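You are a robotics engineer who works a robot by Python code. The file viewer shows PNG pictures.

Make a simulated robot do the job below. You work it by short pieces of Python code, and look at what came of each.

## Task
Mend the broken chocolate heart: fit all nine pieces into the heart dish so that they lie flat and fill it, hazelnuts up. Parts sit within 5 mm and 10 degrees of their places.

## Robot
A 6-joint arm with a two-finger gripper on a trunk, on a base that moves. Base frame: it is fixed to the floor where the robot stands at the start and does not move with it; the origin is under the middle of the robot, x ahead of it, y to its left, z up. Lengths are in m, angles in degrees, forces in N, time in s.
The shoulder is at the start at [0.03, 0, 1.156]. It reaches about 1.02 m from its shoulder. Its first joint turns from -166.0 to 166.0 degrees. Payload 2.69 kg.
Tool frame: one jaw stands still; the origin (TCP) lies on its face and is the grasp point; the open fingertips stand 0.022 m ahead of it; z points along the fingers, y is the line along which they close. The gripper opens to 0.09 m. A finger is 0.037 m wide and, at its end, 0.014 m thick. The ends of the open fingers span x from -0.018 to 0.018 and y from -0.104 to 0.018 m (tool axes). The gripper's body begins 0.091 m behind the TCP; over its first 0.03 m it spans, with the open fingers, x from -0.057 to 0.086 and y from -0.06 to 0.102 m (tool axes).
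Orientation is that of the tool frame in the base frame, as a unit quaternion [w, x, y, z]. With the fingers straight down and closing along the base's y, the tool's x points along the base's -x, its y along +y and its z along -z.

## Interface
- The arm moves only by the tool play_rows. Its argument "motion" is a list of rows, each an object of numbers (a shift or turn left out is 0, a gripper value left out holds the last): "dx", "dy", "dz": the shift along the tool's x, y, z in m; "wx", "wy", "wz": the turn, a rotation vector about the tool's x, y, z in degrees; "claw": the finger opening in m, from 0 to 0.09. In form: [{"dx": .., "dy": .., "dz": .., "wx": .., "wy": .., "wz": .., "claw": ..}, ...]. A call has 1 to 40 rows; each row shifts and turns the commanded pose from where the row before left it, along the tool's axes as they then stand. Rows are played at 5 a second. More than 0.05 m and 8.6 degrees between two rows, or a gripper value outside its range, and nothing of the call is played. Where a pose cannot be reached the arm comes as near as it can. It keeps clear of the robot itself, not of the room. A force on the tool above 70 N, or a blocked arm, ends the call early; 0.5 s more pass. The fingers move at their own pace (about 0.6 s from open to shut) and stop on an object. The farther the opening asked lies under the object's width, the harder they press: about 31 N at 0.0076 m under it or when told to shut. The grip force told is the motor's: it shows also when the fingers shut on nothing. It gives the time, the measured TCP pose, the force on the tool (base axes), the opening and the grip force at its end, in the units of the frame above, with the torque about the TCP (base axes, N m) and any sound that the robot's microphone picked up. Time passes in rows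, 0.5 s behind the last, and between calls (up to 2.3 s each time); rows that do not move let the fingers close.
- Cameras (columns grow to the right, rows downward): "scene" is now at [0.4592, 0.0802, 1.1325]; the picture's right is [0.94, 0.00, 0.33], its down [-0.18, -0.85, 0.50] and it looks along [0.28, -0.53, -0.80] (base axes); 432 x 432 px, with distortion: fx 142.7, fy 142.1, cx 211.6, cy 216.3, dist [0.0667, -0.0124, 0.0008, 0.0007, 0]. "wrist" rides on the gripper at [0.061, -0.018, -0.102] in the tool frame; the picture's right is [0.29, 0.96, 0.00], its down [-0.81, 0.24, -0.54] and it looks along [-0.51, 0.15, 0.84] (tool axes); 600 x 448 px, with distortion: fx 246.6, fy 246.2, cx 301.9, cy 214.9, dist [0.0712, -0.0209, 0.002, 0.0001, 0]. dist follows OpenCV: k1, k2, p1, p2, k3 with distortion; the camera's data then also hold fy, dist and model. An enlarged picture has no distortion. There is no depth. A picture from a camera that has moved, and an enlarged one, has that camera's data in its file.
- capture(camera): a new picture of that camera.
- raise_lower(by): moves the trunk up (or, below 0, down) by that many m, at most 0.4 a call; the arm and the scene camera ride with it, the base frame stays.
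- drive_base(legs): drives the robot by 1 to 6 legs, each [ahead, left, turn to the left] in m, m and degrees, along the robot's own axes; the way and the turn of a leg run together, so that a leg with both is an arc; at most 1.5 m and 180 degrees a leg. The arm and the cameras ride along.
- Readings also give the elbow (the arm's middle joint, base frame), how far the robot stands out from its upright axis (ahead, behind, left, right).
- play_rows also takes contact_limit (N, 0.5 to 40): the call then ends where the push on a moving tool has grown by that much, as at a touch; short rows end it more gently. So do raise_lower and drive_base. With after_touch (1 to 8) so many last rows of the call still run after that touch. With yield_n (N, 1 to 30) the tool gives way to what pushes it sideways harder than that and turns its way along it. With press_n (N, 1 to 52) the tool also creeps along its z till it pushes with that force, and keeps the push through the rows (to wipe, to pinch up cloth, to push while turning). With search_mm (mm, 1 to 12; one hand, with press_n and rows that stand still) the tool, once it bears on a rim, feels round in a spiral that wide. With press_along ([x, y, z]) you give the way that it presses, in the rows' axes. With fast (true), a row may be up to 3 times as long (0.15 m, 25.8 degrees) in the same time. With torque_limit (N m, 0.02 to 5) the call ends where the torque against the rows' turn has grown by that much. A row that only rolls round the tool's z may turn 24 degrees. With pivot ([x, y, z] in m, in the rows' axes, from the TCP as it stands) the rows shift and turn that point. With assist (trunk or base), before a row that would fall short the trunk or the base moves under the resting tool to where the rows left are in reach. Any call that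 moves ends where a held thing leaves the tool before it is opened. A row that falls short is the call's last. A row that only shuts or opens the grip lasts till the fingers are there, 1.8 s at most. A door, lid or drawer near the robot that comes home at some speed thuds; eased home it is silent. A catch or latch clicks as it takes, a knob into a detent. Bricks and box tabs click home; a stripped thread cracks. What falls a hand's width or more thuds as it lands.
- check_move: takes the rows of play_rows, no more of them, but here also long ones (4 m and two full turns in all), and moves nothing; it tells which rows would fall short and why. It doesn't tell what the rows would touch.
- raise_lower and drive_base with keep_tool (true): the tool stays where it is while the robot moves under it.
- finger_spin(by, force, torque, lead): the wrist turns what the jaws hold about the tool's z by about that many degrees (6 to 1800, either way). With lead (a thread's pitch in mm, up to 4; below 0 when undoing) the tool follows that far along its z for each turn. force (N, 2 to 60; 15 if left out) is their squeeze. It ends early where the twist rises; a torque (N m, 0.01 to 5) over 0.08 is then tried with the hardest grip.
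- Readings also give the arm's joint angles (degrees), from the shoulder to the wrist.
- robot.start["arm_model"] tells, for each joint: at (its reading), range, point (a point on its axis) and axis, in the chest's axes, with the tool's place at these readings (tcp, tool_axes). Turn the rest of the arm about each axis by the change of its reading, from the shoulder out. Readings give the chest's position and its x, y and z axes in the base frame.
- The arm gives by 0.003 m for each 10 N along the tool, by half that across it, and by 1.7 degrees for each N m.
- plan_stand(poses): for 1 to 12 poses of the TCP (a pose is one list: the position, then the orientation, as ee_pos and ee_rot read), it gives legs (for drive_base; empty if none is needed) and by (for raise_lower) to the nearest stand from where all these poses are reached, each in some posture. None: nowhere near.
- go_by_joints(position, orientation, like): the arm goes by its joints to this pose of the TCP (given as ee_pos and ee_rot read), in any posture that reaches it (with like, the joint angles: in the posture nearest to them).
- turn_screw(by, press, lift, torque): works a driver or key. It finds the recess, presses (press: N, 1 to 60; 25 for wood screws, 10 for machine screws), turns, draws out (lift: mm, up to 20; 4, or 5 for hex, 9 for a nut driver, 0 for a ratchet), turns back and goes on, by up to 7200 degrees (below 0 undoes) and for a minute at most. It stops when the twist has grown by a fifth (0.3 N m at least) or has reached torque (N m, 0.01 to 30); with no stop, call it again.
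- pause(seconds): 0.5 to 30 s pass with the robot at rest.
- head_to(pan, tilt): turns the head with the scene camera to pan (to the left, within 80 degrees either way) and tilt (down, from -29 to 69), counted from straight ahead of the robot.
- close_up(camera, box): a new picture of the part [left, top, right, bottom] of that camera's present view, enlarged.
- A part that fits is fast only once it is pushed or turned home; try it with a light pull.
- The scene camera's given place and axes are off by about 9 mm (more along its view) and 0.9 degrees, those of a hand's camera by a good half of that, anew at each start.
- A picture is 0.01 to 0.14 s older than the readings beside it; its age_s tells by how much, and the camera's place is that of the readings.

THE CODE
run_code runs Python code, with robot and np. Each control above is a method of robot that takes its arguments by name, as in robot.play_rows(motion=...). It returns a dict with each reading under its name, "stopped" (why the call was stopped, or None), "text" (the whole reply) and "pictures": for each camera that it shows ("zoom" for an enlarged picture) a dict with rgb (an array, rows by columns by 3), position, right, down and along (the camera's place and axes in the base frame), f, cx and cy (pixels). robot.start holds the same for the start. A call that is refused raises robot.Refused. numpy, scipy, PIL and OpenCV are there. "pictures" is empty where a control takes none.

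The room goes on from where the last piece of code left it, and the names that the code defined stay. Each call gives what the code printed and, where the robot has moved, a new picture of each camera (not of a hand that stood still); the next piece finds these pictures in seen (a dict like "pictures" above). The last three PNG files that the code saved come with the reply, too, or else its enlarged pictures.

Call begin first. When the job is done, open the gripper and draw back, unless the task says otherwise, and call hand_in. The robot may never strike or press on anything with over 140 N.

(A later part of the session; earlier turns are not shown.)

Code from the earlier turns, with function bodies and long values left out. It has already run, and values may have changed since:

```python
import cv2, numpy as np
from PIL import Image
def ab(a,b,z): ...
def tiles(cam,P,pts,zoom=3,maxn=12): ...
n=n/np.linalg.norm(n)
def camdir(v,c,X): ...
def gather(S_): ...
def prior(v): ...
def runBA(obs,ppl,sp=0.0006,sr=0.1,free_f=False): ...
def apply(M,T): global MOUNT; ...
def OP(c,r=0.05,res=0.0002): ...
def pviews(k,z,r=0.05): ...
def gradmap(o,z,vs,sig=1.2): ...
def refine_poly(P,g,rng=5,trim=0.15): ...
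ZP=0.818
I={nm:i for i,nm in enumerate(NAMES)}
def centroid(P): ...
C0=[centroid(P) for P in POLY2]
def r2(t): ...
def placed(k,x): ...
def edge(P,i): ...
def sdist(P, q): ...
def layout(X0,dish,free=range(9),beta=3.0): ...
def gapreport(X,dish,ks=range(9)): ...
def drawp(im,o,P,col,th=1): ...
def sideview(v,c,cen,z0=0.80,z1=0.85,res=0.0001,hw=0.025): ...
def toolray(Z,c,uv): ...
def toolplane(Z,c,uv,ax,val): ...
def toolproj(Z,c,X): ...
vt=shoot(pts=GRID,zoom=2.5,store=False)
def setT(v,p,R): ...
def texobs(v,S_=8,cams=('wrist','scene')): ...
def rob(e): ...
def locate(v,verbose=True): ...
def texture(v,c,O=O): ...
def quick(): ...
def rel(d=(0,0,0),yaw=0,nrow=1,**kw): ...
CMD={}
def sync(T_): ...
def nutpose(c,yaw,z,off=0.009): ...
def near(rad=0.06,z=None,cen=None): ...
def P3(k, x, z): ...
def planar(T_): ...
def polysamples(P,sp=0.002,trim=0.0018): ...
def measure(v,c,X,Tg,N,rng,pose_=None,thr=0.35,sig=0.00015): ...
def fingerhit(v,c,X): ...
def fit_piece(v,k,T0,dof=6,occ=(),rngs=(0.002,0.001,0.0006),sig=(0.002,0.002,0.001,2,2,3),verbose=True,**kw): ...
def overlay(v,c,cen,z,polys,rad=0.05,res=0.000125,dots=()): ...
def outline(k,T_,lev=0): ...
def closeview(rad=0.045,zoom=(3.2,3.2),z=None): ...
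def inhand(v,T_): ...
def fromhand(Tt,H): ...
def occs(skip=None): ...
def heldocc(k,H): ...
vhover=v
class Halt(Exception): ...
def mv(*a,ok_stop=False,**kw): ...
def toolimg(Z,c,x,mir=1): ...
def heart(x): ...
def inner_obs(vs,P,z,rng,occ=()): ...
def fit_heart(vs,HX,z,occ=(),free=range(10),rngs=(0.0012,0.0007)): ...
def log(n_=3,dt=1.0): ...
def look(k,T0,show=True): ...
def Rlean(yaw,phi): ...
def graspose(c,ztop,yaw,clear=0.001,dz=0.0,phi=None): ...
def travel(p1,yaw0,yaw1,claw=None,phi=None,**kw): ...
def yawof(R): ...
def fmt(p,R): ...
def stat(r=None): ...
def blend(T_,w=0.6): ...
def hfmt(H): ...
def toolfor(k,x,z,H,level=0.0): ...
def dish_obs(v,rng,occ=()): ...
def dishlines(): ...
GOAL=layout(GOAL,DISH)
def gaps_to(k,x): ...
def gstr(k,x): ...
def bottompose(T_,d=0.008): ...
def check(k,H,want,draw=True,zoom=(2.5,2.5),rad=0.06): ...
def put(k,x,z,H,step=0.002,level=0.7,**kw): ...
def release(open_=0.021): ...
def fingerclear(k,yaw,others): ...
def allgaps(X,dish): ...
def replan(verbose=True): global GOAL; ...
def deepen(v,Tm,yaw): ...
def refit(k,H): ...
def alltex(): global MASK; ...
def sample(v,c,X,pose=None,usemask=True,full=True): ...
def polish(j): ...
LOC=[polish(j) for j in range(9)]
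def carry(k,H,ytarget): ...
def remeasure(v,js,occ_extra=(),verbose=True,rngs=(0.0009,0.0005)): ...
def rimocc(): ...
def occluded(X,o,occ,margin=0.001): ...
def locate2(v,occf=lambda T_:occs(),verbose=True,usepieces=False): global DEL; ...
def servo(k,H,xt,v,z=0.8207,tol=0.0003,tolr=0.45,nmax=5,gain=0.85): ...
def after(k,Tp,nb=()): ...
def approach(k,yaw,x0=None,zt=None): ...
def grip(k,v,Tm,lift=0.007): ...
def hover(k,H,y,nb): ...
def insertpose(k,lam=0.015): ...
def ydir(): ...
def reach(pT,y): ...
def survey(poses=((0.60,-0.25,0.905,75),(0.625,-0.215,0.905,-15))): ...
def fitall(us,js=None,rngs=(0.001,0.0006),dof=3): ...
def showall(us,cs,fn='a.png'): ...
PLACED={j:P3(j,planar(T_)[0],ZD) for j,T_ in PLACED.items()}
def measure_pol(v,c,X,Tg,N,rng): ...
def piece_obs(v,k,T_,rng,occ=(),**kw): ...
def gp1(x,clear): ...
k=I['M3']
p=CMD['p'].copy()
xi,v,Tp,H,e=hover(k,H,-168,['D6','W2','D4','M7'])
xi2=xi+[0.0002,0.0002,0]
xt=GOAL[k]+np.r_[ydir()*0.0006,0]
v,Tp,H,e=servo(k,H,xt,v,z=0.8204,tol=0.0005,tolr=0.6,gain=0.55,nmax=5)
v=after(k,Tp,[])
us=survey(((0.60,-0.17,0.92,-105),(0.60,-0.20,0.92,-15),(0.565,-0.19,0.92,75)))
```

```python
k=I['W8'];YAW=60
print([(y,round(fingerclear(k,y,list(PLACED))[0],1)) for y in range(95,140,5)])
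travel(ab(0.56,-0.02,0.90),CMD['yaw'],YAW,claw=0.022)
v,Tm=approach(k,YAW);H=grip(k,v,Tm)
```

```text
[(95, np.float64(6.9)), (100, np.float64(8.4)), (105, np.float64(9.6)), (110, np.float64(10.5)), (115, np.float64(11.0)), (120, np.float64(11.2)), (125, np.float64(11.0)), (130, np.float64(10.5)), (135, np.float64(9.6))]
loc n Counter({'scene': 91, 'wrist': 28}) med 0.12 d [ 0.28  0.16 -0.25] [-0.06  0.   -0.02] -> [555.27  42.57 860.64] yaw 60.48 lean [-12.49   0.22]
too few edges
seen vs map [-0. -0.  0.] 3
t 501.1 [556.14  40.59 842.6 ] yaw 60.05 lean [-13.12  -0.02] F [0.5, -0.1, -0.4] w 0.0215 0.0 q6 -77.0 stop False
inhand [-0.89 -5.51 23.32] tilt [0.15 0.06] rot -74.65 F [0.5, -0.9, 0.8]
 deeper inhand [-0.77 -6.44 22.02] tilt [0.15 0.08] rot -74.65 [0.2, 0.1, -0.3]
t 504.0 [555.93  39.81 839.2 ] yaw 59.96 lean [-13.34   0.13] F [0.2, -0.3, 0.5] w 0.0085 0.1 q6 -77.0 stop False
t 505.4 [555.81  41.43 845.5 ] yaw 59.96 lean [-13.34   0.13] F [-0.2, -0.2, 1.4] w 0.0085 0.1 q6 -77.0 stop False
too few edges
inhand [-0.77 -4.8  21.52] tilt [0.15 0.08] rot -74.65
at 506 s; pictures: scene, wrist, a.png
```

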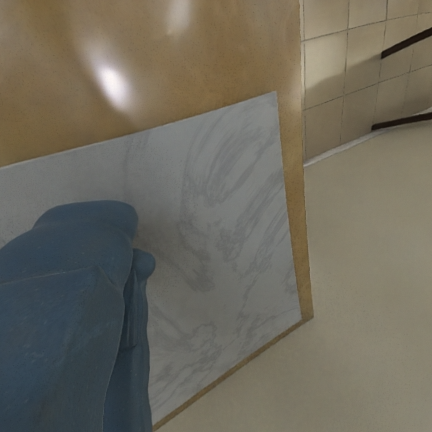

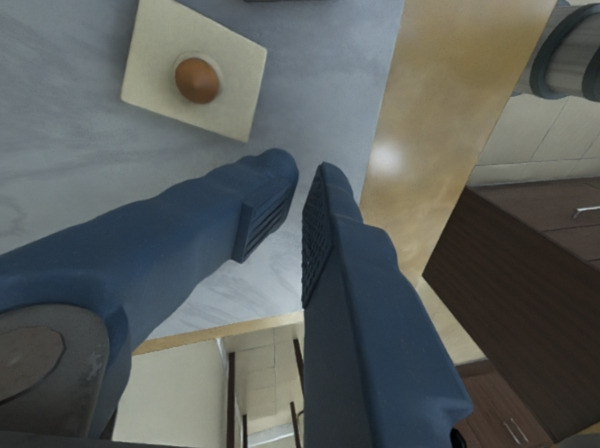

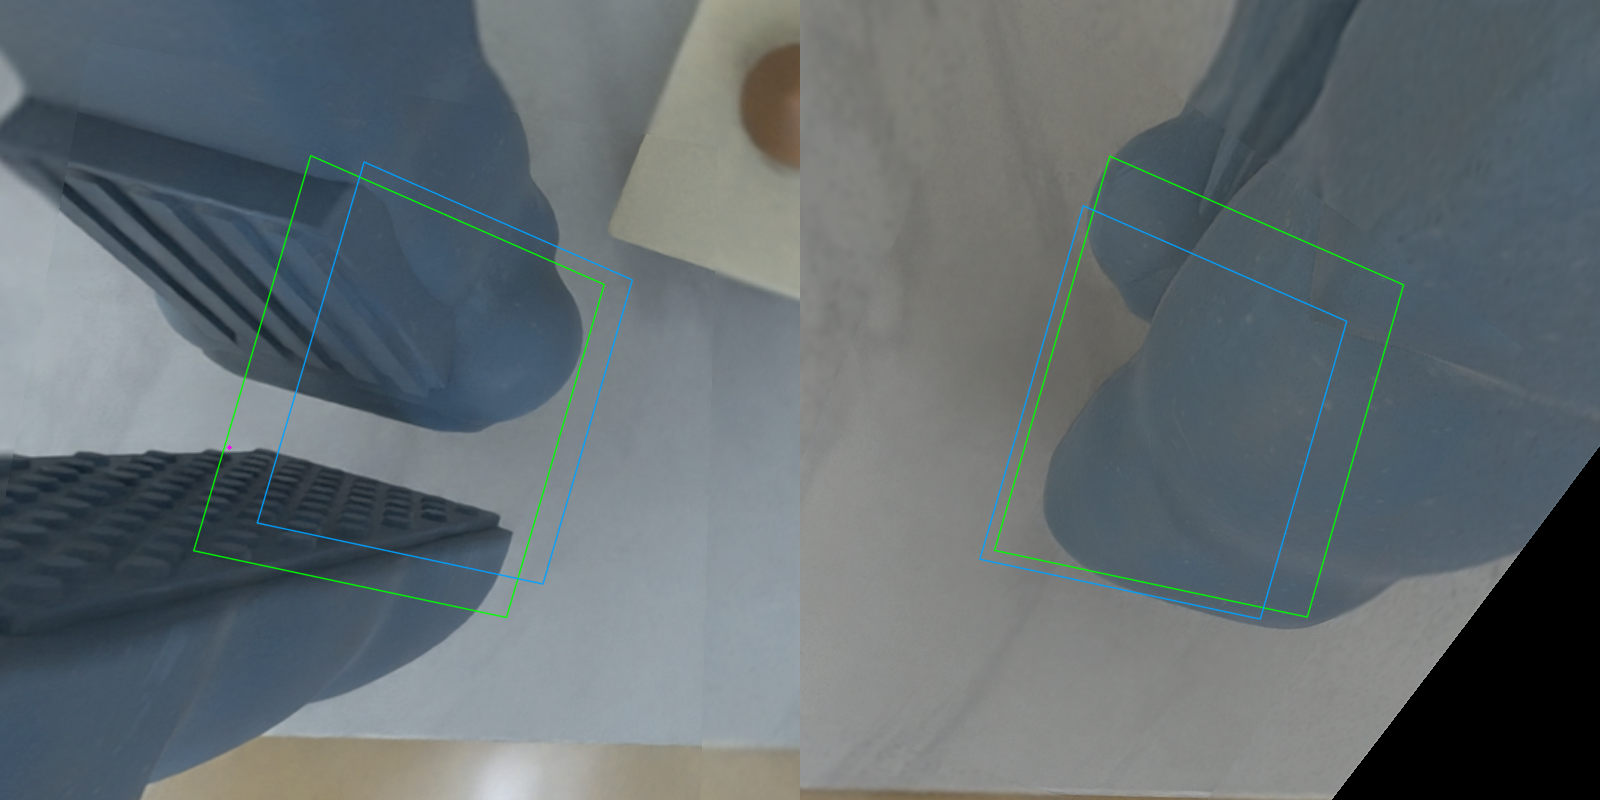

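```python
mv(CMD['p']+[0,0,0.05],step=0.01,claw=0.022)
travel(ab(0.63,-0.03,0.92),CMD['yaw'],-15,phi=0)
u=quick();pts=np.array([ab(a_,b_,ZP) for a_ in np.arange(0.52,0.65,0.01) for b_ in np.arange(-0.1,0.04,0.01)])
for c in MOUNT: u[c+'_t']=tiles(c,u[c],pts,3.0,maxn=4)
locate(u);blend(u['T'],0.6)
T8,ob=fit_piece(u,I['W8'],P3(7,[0.602,-0.011,0],ZP),dof=3,rngs=(0.005,0.003,0.0015,0.0007),sig=(0.005,0.005,1,1,1,10))
T9,ob=fit_piece(u,I['D9'],P3(8,np.r_[C0[8],0],ZP),dof=3,rngs=(0.0015,0.0007))
print(C0[7],C0[8])
ims=[overlay(u,'wrist',(0.58,-0.01),ZP,[(outline(7,T8),(0,255,0)),(outline(8,T9),(0,255,0))],rad=0.09,res=0.0003)]
ims+=[overlay(w_,c,(0.58,-0.01),ZP,[(outline(7,T8),(0,255,0)),(outline(7,P3(7,np.r_[C0[7],0],ZP)),(255,0,0))],rad=0.09,res=0.0003) for w_,c in [(vt,'scene'),(vhover,'wrist')]]
Image.fromarray(np.hstack(ims)).save('a.png')
```

```text
loc n Counter({'wrist': 152, 'scene': 37}) med 0.13 d [-0.28 -0.19  0.35] [0.05 0.04 0.01] -> [630.3  -31.77 919.15] yaw -15.11 lean [-0.3  -0.29]
W8 n {('w', 0): 25, ('w', 2): 25, ('w', 3): 33, ('w', 1): 25, ('s', 1): 27, ('s', 2): 25, ('s', 3): 66, ('s', 0): 25} med 0.09 
   ab [597.24  -9.78] th -6.14 z 818.0 tilt [ 0. -0.] +- [0.04 0.04 0.   0.   0.   0.12]
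D9 n {('w', 0): 4, ('w', 1): 9, ('w', 2): 8, ('w', 3): 9, ('w', 4): 5, ('w', 8): 22, ('s', 5): 1, ('s', 6): 6, ('s', 0): 7, ('s', 1): 5, ('s', 8): 47} med 0.2 
   ab [555.02 -58.75] th 0.2 z 818.0 tilt [ 0. -0.] +- [0.08 0.07 0.   0.   0.   0.24]
[0.5616 0.0402] [ 0.555  -0.0586]
at 511 s; pictures: scene, wrist, a.png
```

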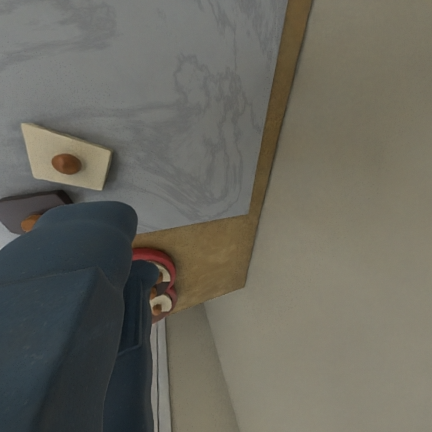

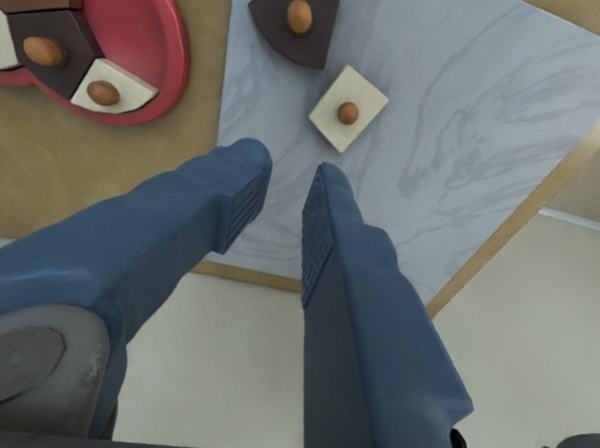

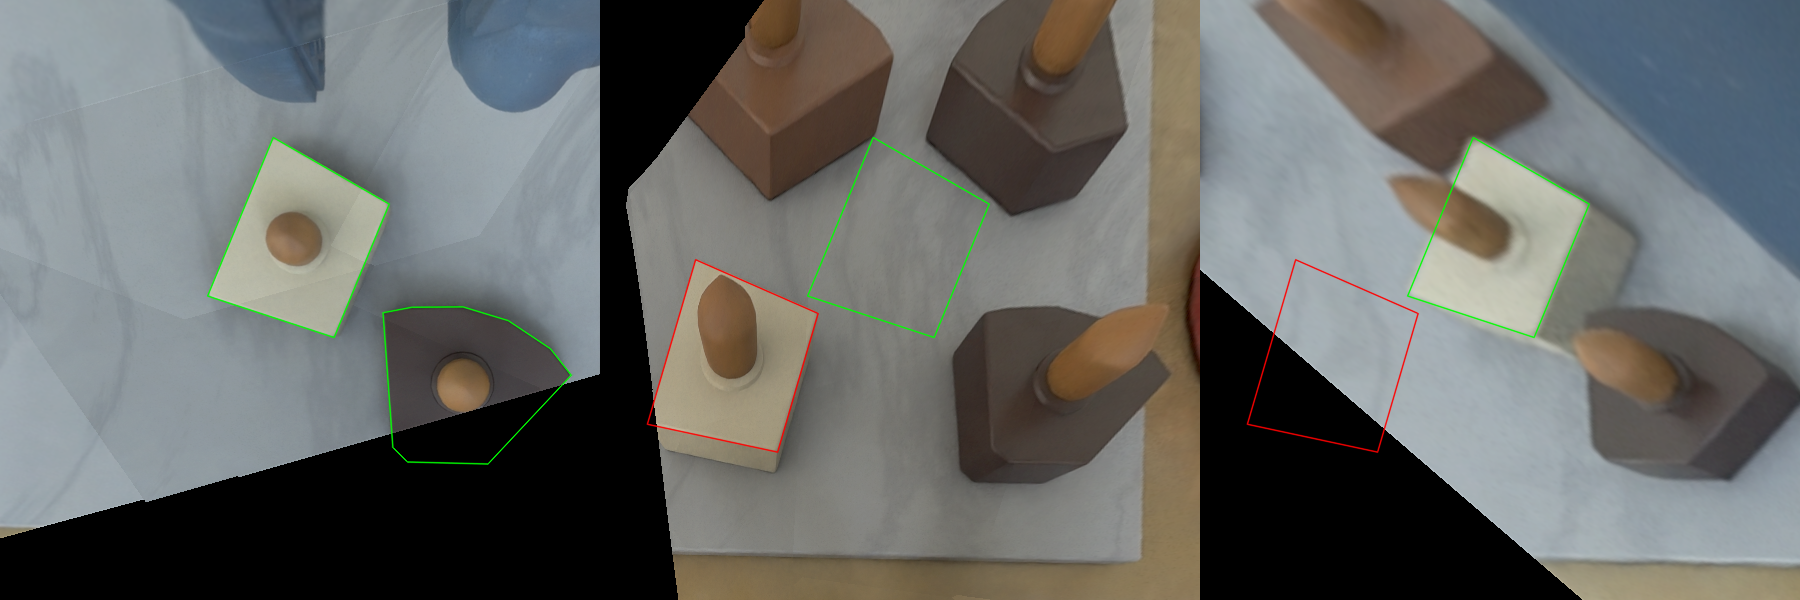

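```python
k=I['W8'];YAW=57
v,Tm=approach(k,YAW,x0=planar(T8)[0]);H=grip(k,v,Tm)
```

```text
loc n Counter({'scene': 105, 'wrist': 69}) med 0.13 d [0.27 0.27 0.16] [-0.01 -0.03  0.03] -> [590.89  -7.45 859.83] yaw 56.80 lean [-12.83  -0.1 ]
seen vs map [0.04 0.03 0.16] 140
t 518.0 [592.94  -6.84 842.2 ] yaw 57.26 lean [-12.95  -0.  ] F [-0.6, 0.6, 2.1] w 0.0207 0.1 q6 -78.3 stop False
inhand [ 0.51 -5.28 23.12] tilt [-0.1  -0.12] rot -77.92 F [-0.7, 0.7, 1.6]
t 519.9 [592.76  -8.13 839.8 ] yaw 57.25 lean [-13.31  -0.07] F [-0.9, 0.8, 1.9] w 0.0126 17.7 q6 -78.5 stop False
t 521.1 [591.82  -8.48 847.2 ] yaw 57.39 lean [-13.26  -0.18] F [0.5, 0.1, -0.6] w 0.0126 17.4 q6 -78.5 stop False
W8 n {('w', 2): 2, ('w', 3): 8, ('w', 0): 5, ('w', 1): 52, ('s', 2): 12, ('s', 3): 31} med 0.09 
   ab [596.55 -10.02] th -5.48 z 824.62 tilt [-0.63  1.06] +- [0.15 0.1  0.18 0.62 0.79 0.21]
inhand [ 0.32 -4.6  22.55] tilt [-0.94  1.12] rot -77.39
at 522 s; pictures: scene, wrist, a.png
```

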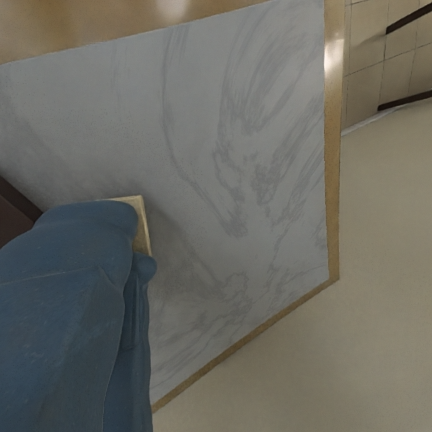

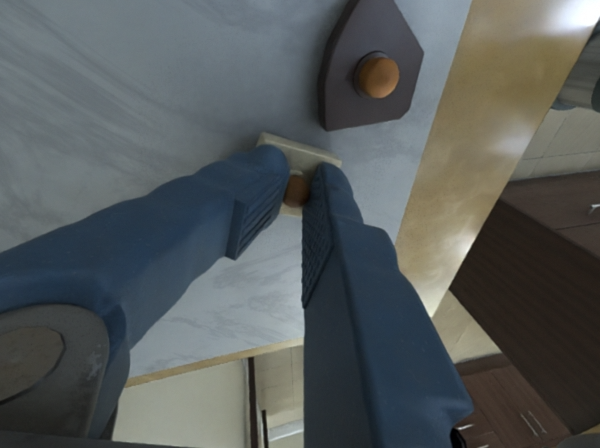

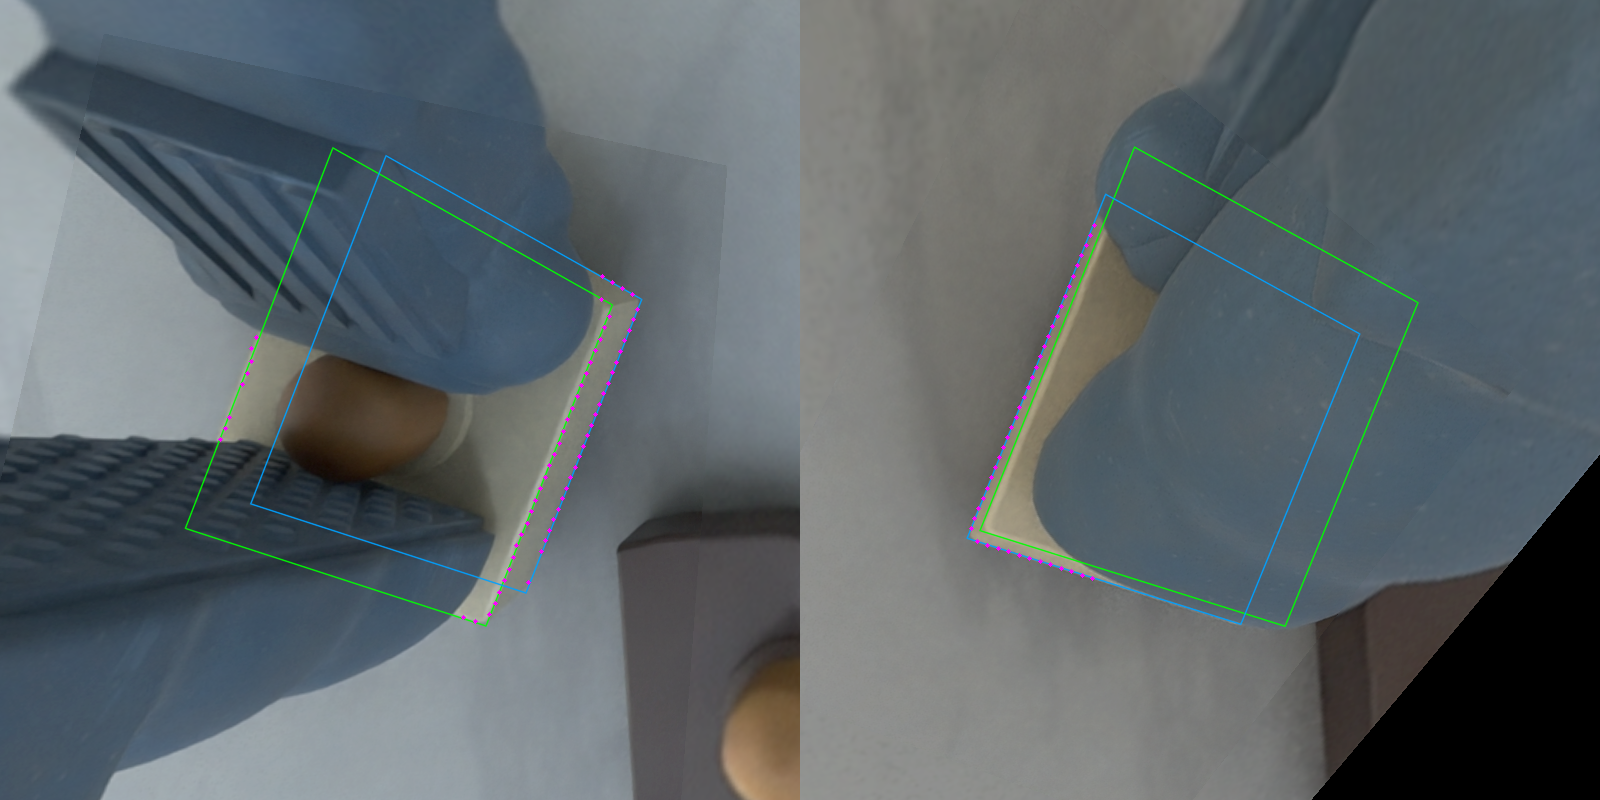

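```python
KEEP=dict(PLACED)
xi,v,Tp,H,e=hover(k,H,118,[])
remeasure(v,[I['M3'],I['M7']],[('body',LOC[k],Tp)]);print(gstr(k,bottompose(Tp)));PLACED.update(KEEP)
```

```text
t 525.6 [ 553.31 -189.62  883.7 ] yaw 118.19 lean [-13.14  -0.03] F [0.1, 0.8, -0.1] w 0.0126 17.5 q6 -136.1 stop False
loc2 tex 70 edges 59 med 0.06 dish off [-0.26 -0.34] 0.01 -> [ 553.39 -189.23  882.89] yaw 118.10 lean [-13.12   0.  ]
ins [ 1.84  0.88 -0.3 ] {'wall': 1.16, 'M7': 2.74, 'D6': 7.81, 'M3': 1.14} goal {'wall': 0.72, 'M7': 0.98, 'M3': 1.38} finger clear (np.float64(11.154452998848559), 'M7')
loc2 tex 56 edges 50 med 0.06 dish off [-0.22 -0.31] 0.02 -> [ 552.03 -189.93  858.64] yaw 118.08 lean [-13.68  -0.21]
  err mm [-0.38  0.23] deg 0.06 top z 835.76 tilt [-0.16 -0.32] gaps {'wall': 0.77, 'M7': 2.64, 'M3': 1.54} | inhand [ 0.14 -4.5  22.82] tilt [-0.08  1.01] rot -77.46 116 cmd-true [ 0.29 -0.22 -1.03]
  re M3 [ 0.1  -0.09  0.26] 94 5 {'wall': 28.01, 'M7': 1.94, 'D4': 0.35, 'W2': 0.98, 'D6': 0.99}
  re M7 [-0.11  0.28  0.05] 69 4 {'wall': -0.22, 'D4': 1.6, 'M3': 2.05}
{'wall': 0.77, 'M7': 2.51, 'M3': 1.76}
at 528 s; pictures: scene, wrist, a.png
```

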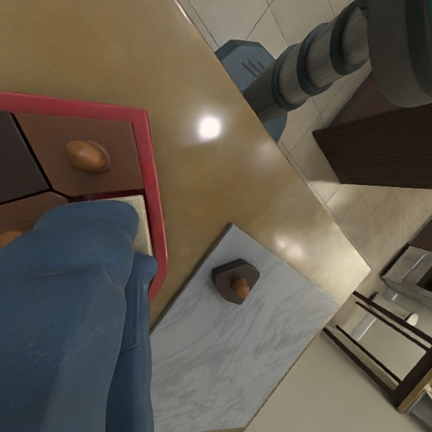

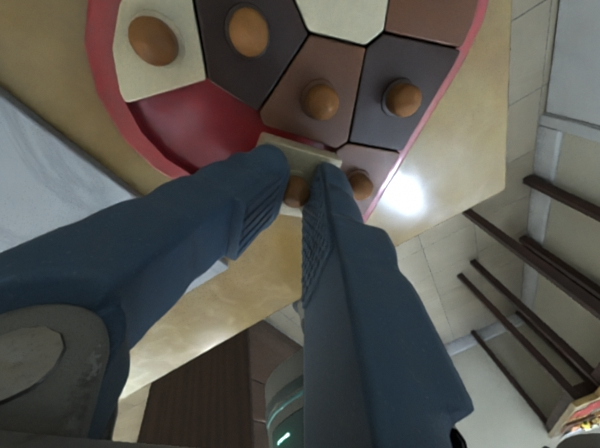

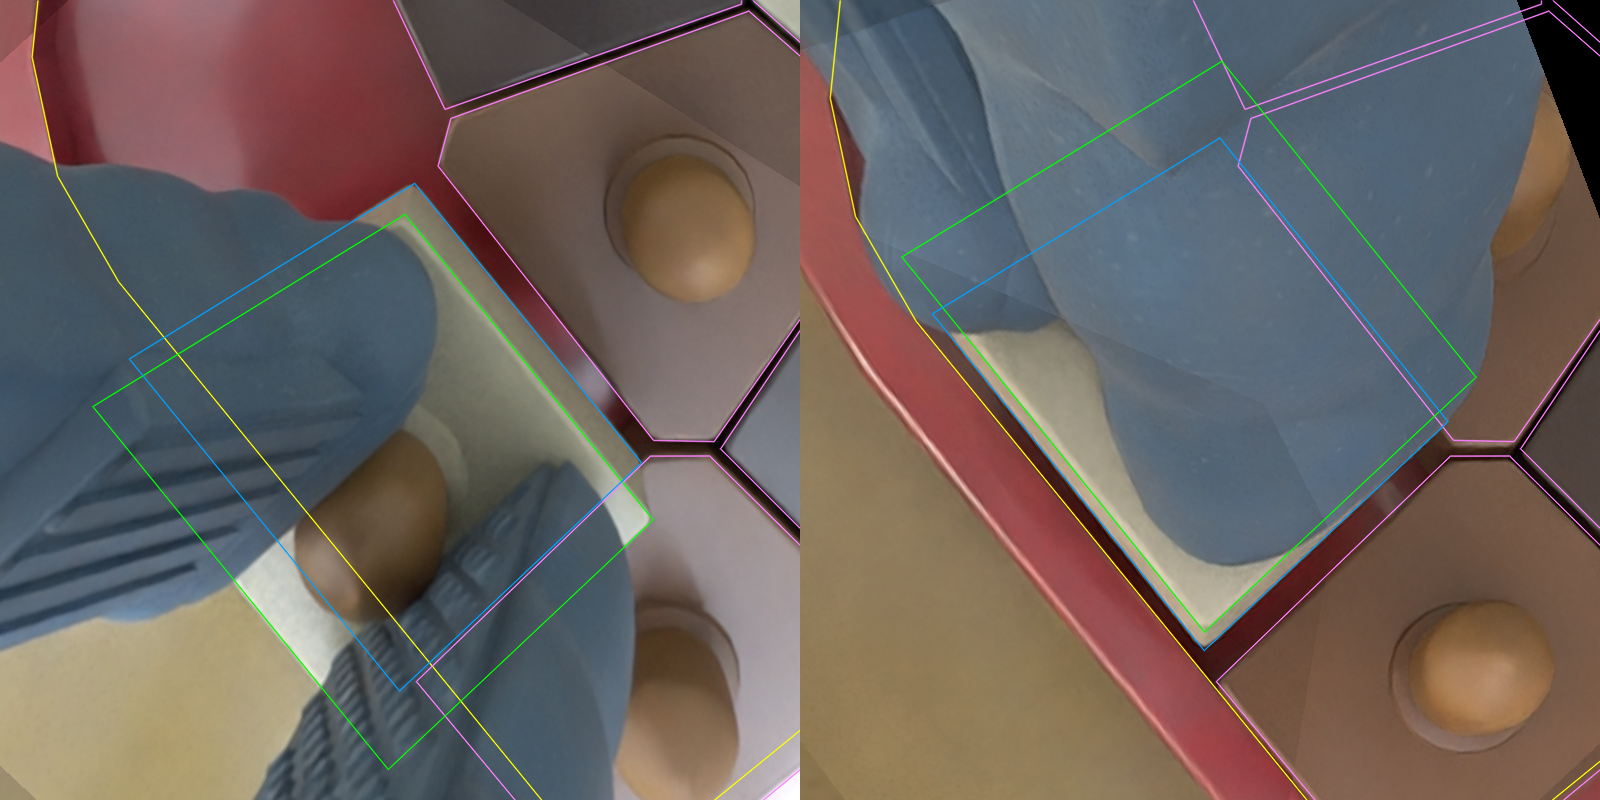

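```python
def twostage(k,H,xi,v,need=0.6):
    blend(v['T'],0.5)
    r=put(k,xi,0.8285,H,step=0.001,contact_limit=2.5,ok_stop=True);stat(r)
    if r['stopped']: raise Halt('touch high')
    for _ in range(4):
        v,Tp,H,e=check(k,H,xi,draw=False)
        if gstr(k,bottompose(Tp))['wall']>need: break
        blend(v['T'],0.6);put(k,xi,0.8285,H,step=0.001,contact_limit=2.5)
    blend(v['T'],0.3)
    r=put(k,xi,0.8213,H,step=0.0008,contact_limit=2.5,ok_stop=True);stat(r)
    return check(k,H,xi)
v,Tp,H,e=twostage(k,H,xi,v)
```

```text
t 529.9 [ 551.81 -191.36  852.5 ] yaw 118.00 lean [-13.83  -0.27] F [-0.6, -0.3, -1.2] w 0.0126 17.3 q6 -134.9 stop False
loc2 tex 54 edges 45 med 0.07 dish off [-0.21 -0.37] 0.02 -> [ 551.75 -190.54  852.77] yaw 118.06 lean [-13.7   -0.23]
  err mm [-0.74 -0.39] deg 0.02 top z 829.77 tilt [ 0.28 -0.66] gaps {'wall': 1.0, 'M7': 1.94, 'M3': 1.29} | inhand [ 0.18 -4.47 22.95] tilt [0.44 0.94] rot -77.48 117 cmd-true [ 0.62  0.46 -1.4 ]
t 532.6 [ 553.29 -189.94  843.7 ] yaw 118.06 lean [-13.79   0.24] F [0.2, 1.2, 0.2] w 0.0126 16.8 q6 -133.9 stop False
loc2 tex 46 edges 45 med 0.05 dish off [ 0.17 -0.56] 0.05 -> [ 551.64 -189.43  844.45] yaw 118.04 lean [-13.81   0.13]
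  err mm [-0.7   0.72] deg 0.06 top z 821.55 tilt [ 0.17 -0.4 ] gaps {'wall': 0.19, 'M7': 2.75, 'M3': 2.12} | inhand [ 0.11 -4.63 22.84] tilt [0.54 0.96] rot -77.42 28 cmd-true [ 0.63 -0.52 -0.15]
at 533 s; pictures: scene, wrist, a.png
```

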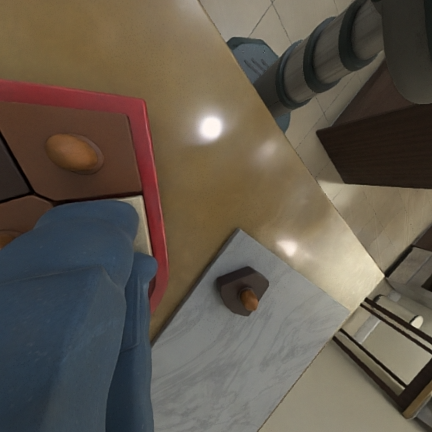

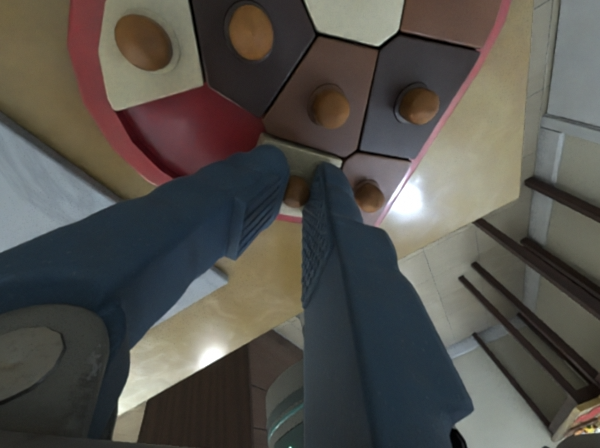

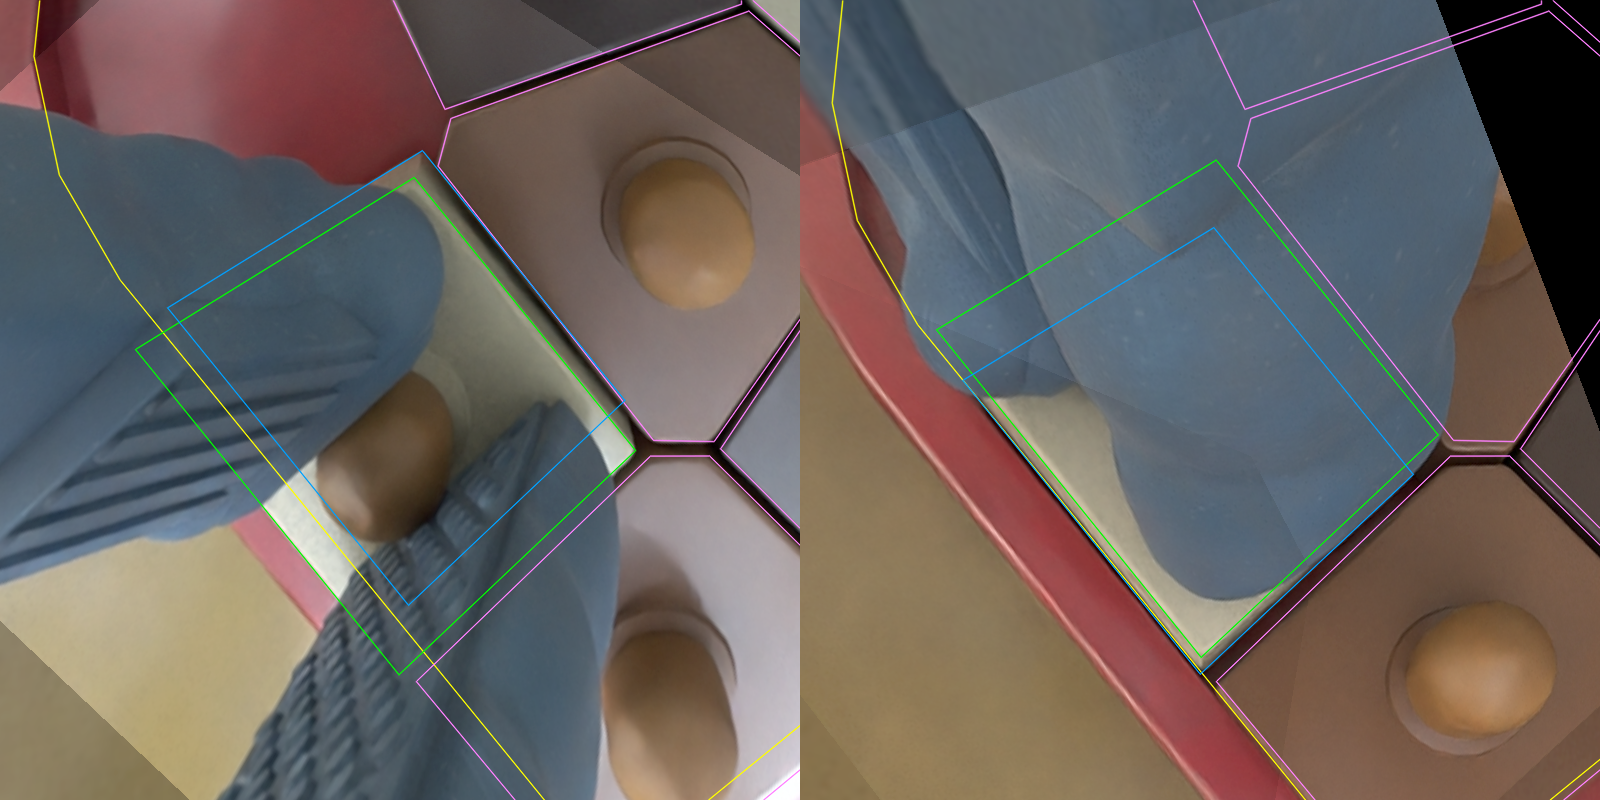

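```python
xt=GOAL[k]+np.r_[ydir()*0.0008,0];print(gstr(k,xt))
v,Tp,H,e=servo(k,H,xt,v,z=0.8204,tol=0.0005,tolr=0.6,gain=0.55,nmax=5)
release();v=after(k,Tp,[])
us=survey(((0.565,-0.15,0.91,75),(0.625,-0.17,0.91,-15),(0.59,-0.19,0.91,-105)));fitall(us,rngs=(0.0013,0.0007));showall(us[:2],['wrist','wrist'])
BON=0;replan()
k=I['D9'];print([(y,round(fingerclear(k,y,list(PLACED))[0],1)) for y in range(105,170,5)],gstr(k,insertpose(k)))
```

```text
{'wall': 0.77, 'M7': 0.18, 'M3': 1.33}
loc2 tex 47 edges 45 med 0.08 dish off [ 0.37 -0.62] 0.03 -> [ 550.39 -190.59  843.87] yaw 118.05 lean [-13.78   0.09]
  err mm [0.49 1.03] deg -0.47 top z 821.04 tilt [ 0.15 -0.43] gaps {'wall': 0.29, 'M7': 1.09, 'M3': 1.99} | inhand [ 0.09 -4.65 22.77] tilt [0.51 0.96] rot -77.39 17 cmd-true [-0.61 -0.97 -0.58]
   F [-0.6, 0.1, 0.0]
loc2 tex 46 edges 46 med 0.1 dish off [ 0.34 -0.69] 0.03 -> [ 549.55 -191.15  843.49] yaw 118.52 lean [-13.86   0.51]
  err mm [-0.22  0.29] deg 0.05 top z 820.68 tilt [-0.11 -0.05] gaps {'wall': 0.38, 'M7': 0.23, 'M3': 1.68} | inhand [ 0.12 -4.66 22.74] tilt [0.47 0.97] rot -77.34 17 cmd-true [ 0.24 -0.43 -0.27]
   F [-0.2, -0.6, -0.3]
t 537.1 [ 550.14 -192.52  843.2 ] yaw 118.50 lean [-13.93   0.4 ] F [0.0, -0.5, -0.5] w 0.0212 0.0 q6 -134.0 stop False
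loc2 tex 54 edges 47 med 0.2 dish off [ 0.32 -0.59] 0.01 -> [ 547.96 -192.72  867.17] yaw 118.58 lean [-13.84   0.25]
  re W8 [ 0.41 -0.91 -0.42] 43 3 {'wall': 1.39, 'M7': 0.17, 'M3': 0.9}
W8 vs goal [-0.11 -0.89 -0.37]
loc2 tex 148 edges 94 med 0.1 dish off [-0.   -0.31] 0.04 -> [ 564.93 -150.69  910.  ] yaw 75.12 lean [-0.24  0.27]
loc2 tex 170 edges 59 med 0.05 dish off [-0.35 -0.46] 0.06 -> [ 624.58 -169.89  909.82] yaw -15.07 lean [ 0.19 -0.26]
loc2 tex 117 edges 89 med 0.05 dish off [-0.43 -0.47] 0.04 -> [ 590.73 -191.04  910.33] yaw -104.85 lean [-0.25  0.27]
M7 vs nominal [-0.66 -0.05  0.07] 142 [0, 3, 4] {'wall': 0.23, 'D4': 1.23, 'M3': 1.64, 'W8': 0.06}
D4 vs nominal [-0.3  -0.05 -0.81] 166 [1, 2, 3, 4] {'wall': 0.12, 'M7': 1.23, 'M5': 1.03, 'W2': 1.31, 'M3': 0.1}
M5 vs nominal [ 0.04  0.67 -0.18] 71 [0, 1, 2, 3, 4, 5, 6] {'wall': 1.46, 'D4': 1.03, 'W2': -0.15}
W2 vs nominal [-0.07 -0.7  -1.68] 190 [0, 1, 2, 3, 4, 5, 6, 7] {'wall': 0.96, 'D4': 1.31, 'M5': -0.15, 'D6': 1.02, 'M3': 1.28}
W1 vs nominal [ 1.04 -1.13 -1.74] 340 [0, 1, 2, 3, 4, 5] {'wall': 0.14, 'D6': 1.45}
D6 vs nominal [ 0.1  -0.96 -1.97] 260 [0, 1, 2, 3, 4, 5] {'wall': 0.23, 'W2': 1.02, 'W1': 1.46, 'M3': 1.21}
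M3 vs nominal [-0.24 -0.64 -2.03] 304 [0, 1, 2, 3, 4, 5] {'wall': 28.23, 'M7': 1.64, 'D4': 0.1, 'W2': 1.28, 'D6': 1.22, 'W8': 0.69}
W8 vs nominal [-0.74 -1.46 -1.1 ] 448 [0, 1, 2, 3] {'wall': 1.46, 'M7': 0.05, 'M3': 0.69}
{'M3-W2': 1.28, 'M3-D6': 1.22, 'M3-D4': 0.1, 'M3-W8': 0.69, 'D4-M7': 1.23, 'D4-M5': 1.03, 'W8-D9': 2.21, 'D6-W1': 1.46, 'W2-D6': 1.02, 'D4-W2': 1.31, 'M5-W2': -0.15, 'M3-M7': 1.64, 'W8-M7': 0.05, 'M3-D9': 1.42, 'D9-D6': 1.37, 'D9-W1': 2.1}
{'W1': 0.14, 'W2': 0.96, 'M3': 28.23, 'D4': 0.12, 'M5': 1.46, 'D6': 0.23, 'M7': 0.23, 'W8': 1.46, 'D9': 1.25}
off nominal {'W1': (1.5, -1.7), 'W2': (0.7, -1.7), 'M3': (0.7, -2.0), 'D4': (0.3, -0.8), 'M5': (0.7, -0.2), 'D6': (1.0, -2.0), 'M7': (0.7, 0.1), 'W8': (1.6, -1.1), 'D9': (0.4, -0.7)}
[(105, np.float64(4.4)), (110, np.float64(6.7)), (115, np.float64(8.7)), (120, np.float64(10.4)), (125, np.float64(11.6)), (130, np.float64(10.1)), (135, np.float64(8.8)), (140, np.float64(8.1)), (145, np.float64(8.2)), (150, np.float64(9.0)), (155, np.float64(10.4)), (160, np.float64(10.2)), (165, np.float64(10.8))] {'wall': 1.25, 'W1': 2.1, 'D6': 1.37, 'M3': 1.42, 'W8': 2.21}
at 550 s; pictures: scene, wrist, a.png
```

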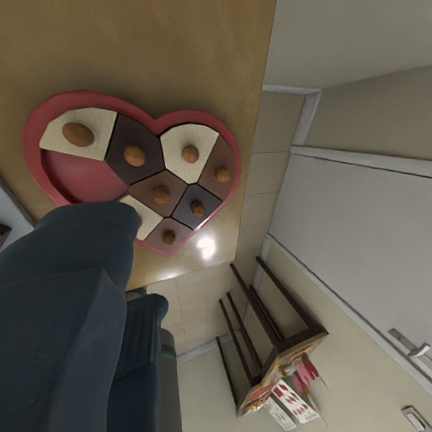

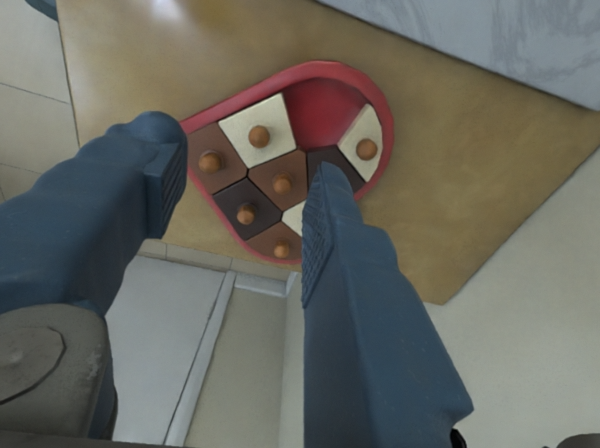

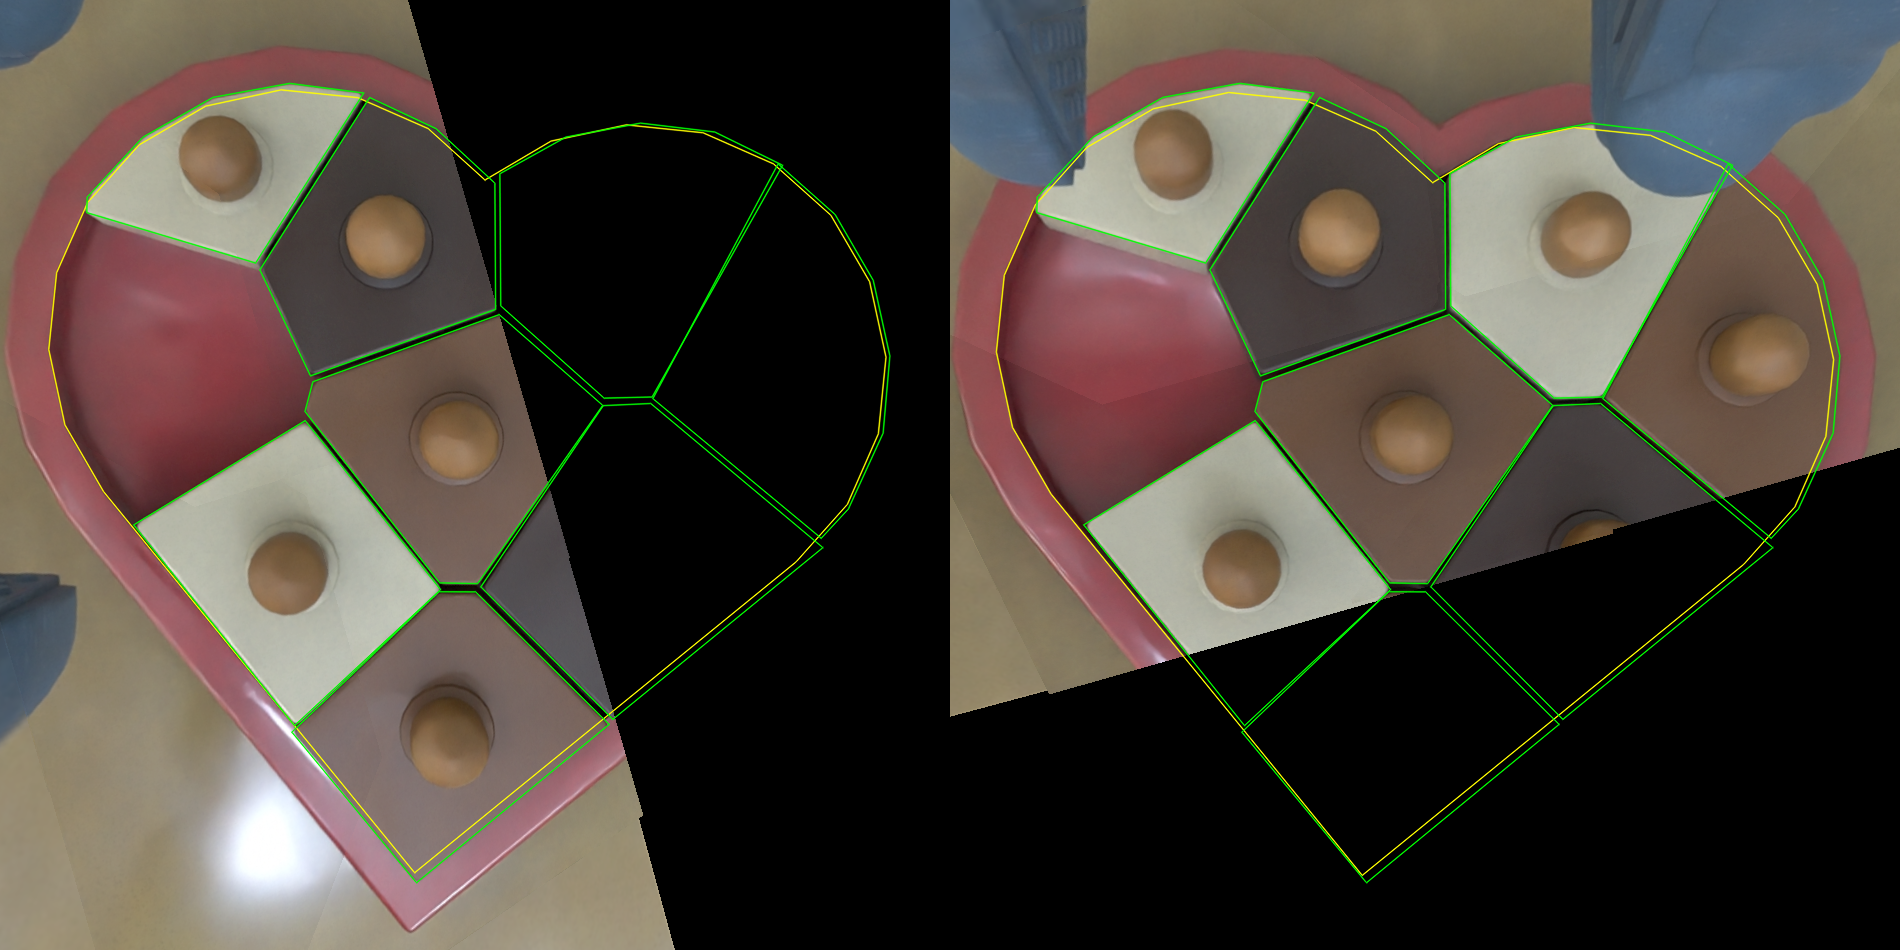

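```python
k=I['D9'];YAW=9
travel(ab(0.56,-0.07,0.90),CMD['yaw'],YAW,claw=0.022)
v,Tm=approach(k,YAW);H=grip(k,v,Tm)
```

```text
loc n Counter({'scene': 65, 'wrist': 64}) med 0.16 d [ 0.55 -0.37 -0.23] [ 0.   -0.14 -0.03] -> [552.15 -53.73 860.86] yaw 9.02 lean [-13.03   0.08]
seen vs map [-0.14  0.1  -0.09] 149
STOP stopped in row 11: the force on the tool changed by as much as was asked; the commanded pose now lies on the row's line, as far along as the tool got
t 559.5 [552.57 -52.86 842.3 ] yaw 9.04 lean [-13.16   0.23] F [-0.7, 0.9, 1.5] w 0.022 0.0 q6 -49.8 stop True
inhand [-0.66 -5.92 23.33] tilt [ 0.07 -0.03] rot -23.79 F [-0.4, -0.1, 1.5]
t 561.4 [551.98 -53.74 841.7 ] yaw 9.06 lean [-13.29   0.45] F [-0.3, 0.3, 2.2] w 0.0126 16.5 q6 -49.7 stop False
t 562.8 [551.79 -52.65 848.3 ] yaw 9.05 lean [-13.28   0.33] F [0.6, -0.2, 0.7] w 0.0126 16.1 q6 -49.4 stop False
D9 n {('w', 0): 4, ('w', 1): 6, ('w', 8): 1, ('w', 5): 22, ('w', 6): 15, ('s', 0): 4, ('s', 1): 9, ('s', 2): 6, ('s', 7): 2, ('s', 8): 31} med 0.07 
   ab [554.26 -56.64] th 0.38 z 825.09 tilt [0.13 2.17] +- [0.09 0.11 0.18 0.8  0.55 0.31]
inhand [-0.67 -4.55 23.06] tilt [-0.73  2.1 ] rot -23.33
at 563 s; pictures: scene, wrist, a.png
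```

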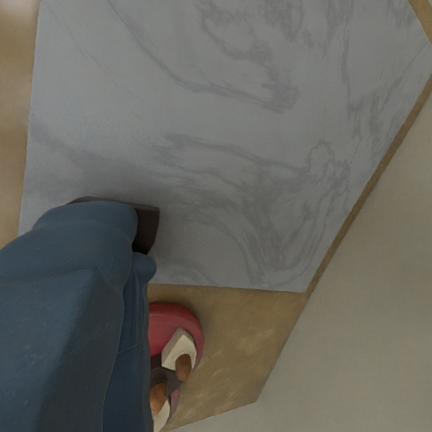

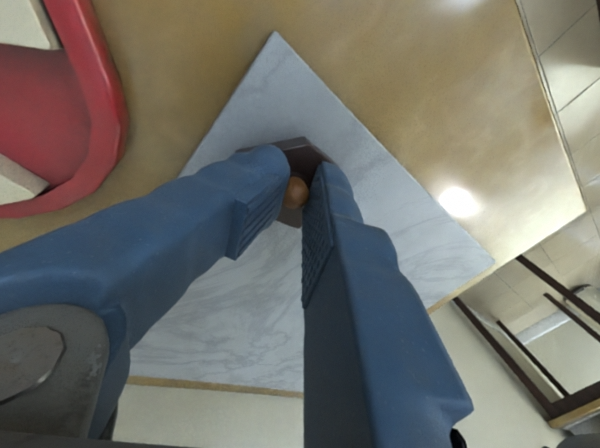

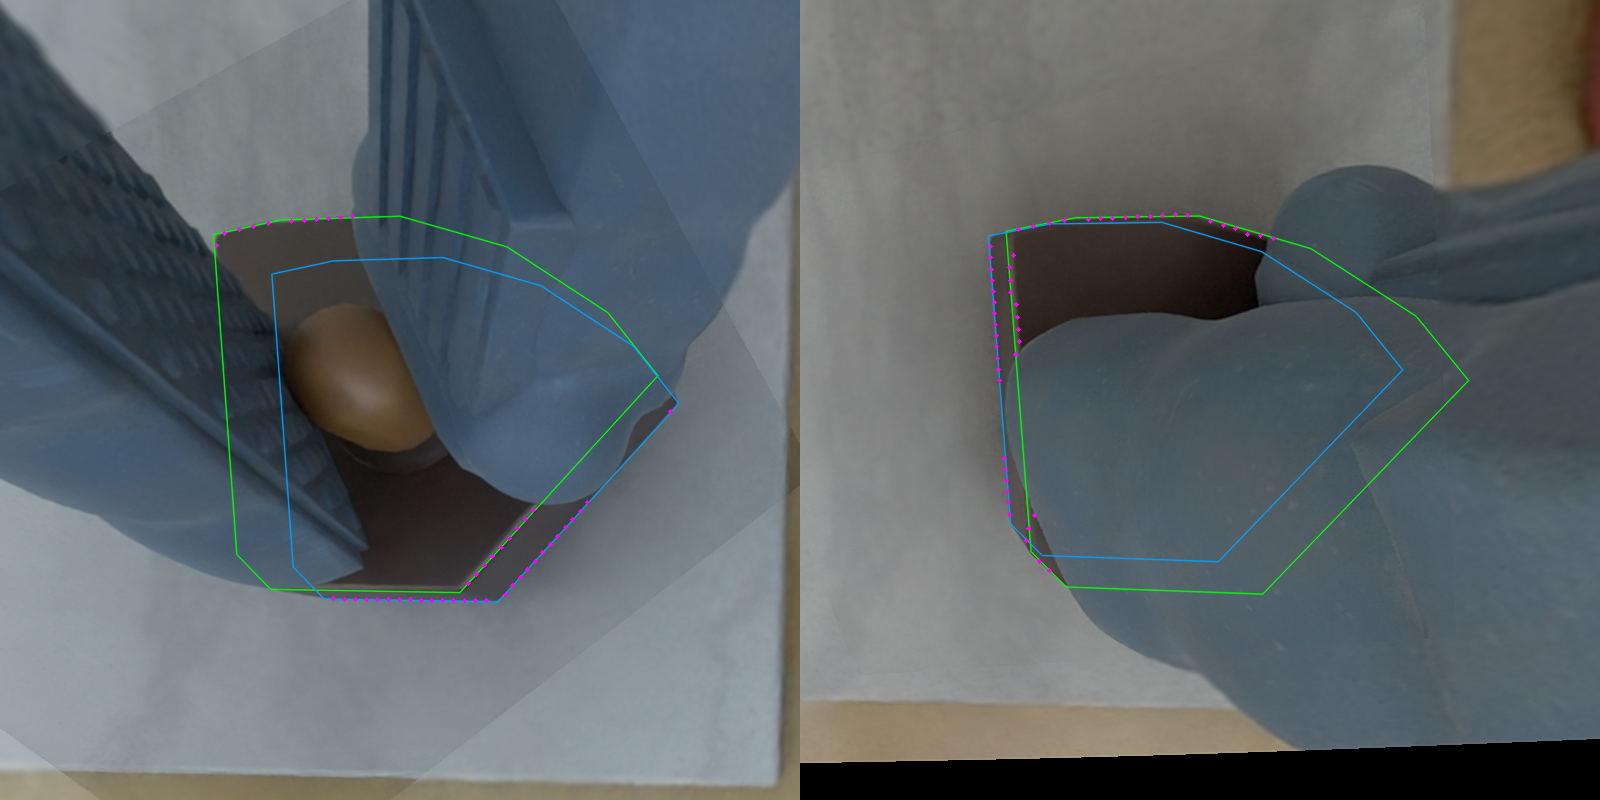

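```python
KEEP=dict(PLACED)
print(k, I, CMD)
xi,v,Tp,H,e=hover(k,H,127,[])
print(xi,e)
```

```text
8 {'W1': 0, 'W2': 1, 'M3': 2, 'D4': 3, 'M5': 4, 'D6': 5, 'M7': 6, 'W8': 7, 'D9': 8} {'p': array([ 0.5208, -0.1909,  0.8486]), 'R': array([[-0.9876, -0.1521, -0.04  ],
       [-0.1572,  0.9618,  0.2241],
       [ 0.0043,  0.2276, -0.9737]]), 'yaw': 9}
t 568.9 [ 593.19 -167.41  884.  ] yaw 126.70 lean [-13.19   0.33] F [-0.3, -0.1, -0.4] w 0.0126 16.9 q6 -141.5 stop False
loc2 tex 52 edges 33 med 0.16 dish off [-0.31 -0.46] 0.05 -> [ 592.69 -167.18  884.09] yaw 126.54 lean [-13.23   0.3 ]
ins [0. 0. 0.] {'wall': 1.25, 'W1': 2.1, 'D6': 1.37, 'M3': 1.42, 'W8': 2.21} goal {'wall': 1.25, 'W1': 2.1, 'D6': 1.37, 'M3': 1.42, 'W8': 2.21} finger clear (np.float64(11.15623282936253), 'W8')
loc2 tex 36 edges 31 med 0.23 dish off [-0.46 -0.63] 0.05 -> [ 593.42 -166.23  857.61] yaw 126.51 lean [-14.36  -0.2 ]
  err mm [0.48 0.74] deg 0.18 top z 834.25 tilt [-0.38 -0.6 ] gaps {'wall': 0.63, 'W1': 1.82, 'D6': 1.77, 'M3': 2.27, 'W8': 2.94} | inhand [-0.73 -4.25 23.27] tilt [-0.12  2.06] rot -23.14 98 cmd-true [-0.62 -0.95  0.55]
[ 0.5947 -0.1635  2.0566] [0.0005 0.0007 0.0031]
at 572 s; pictures: scene, wrist, a.png
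```

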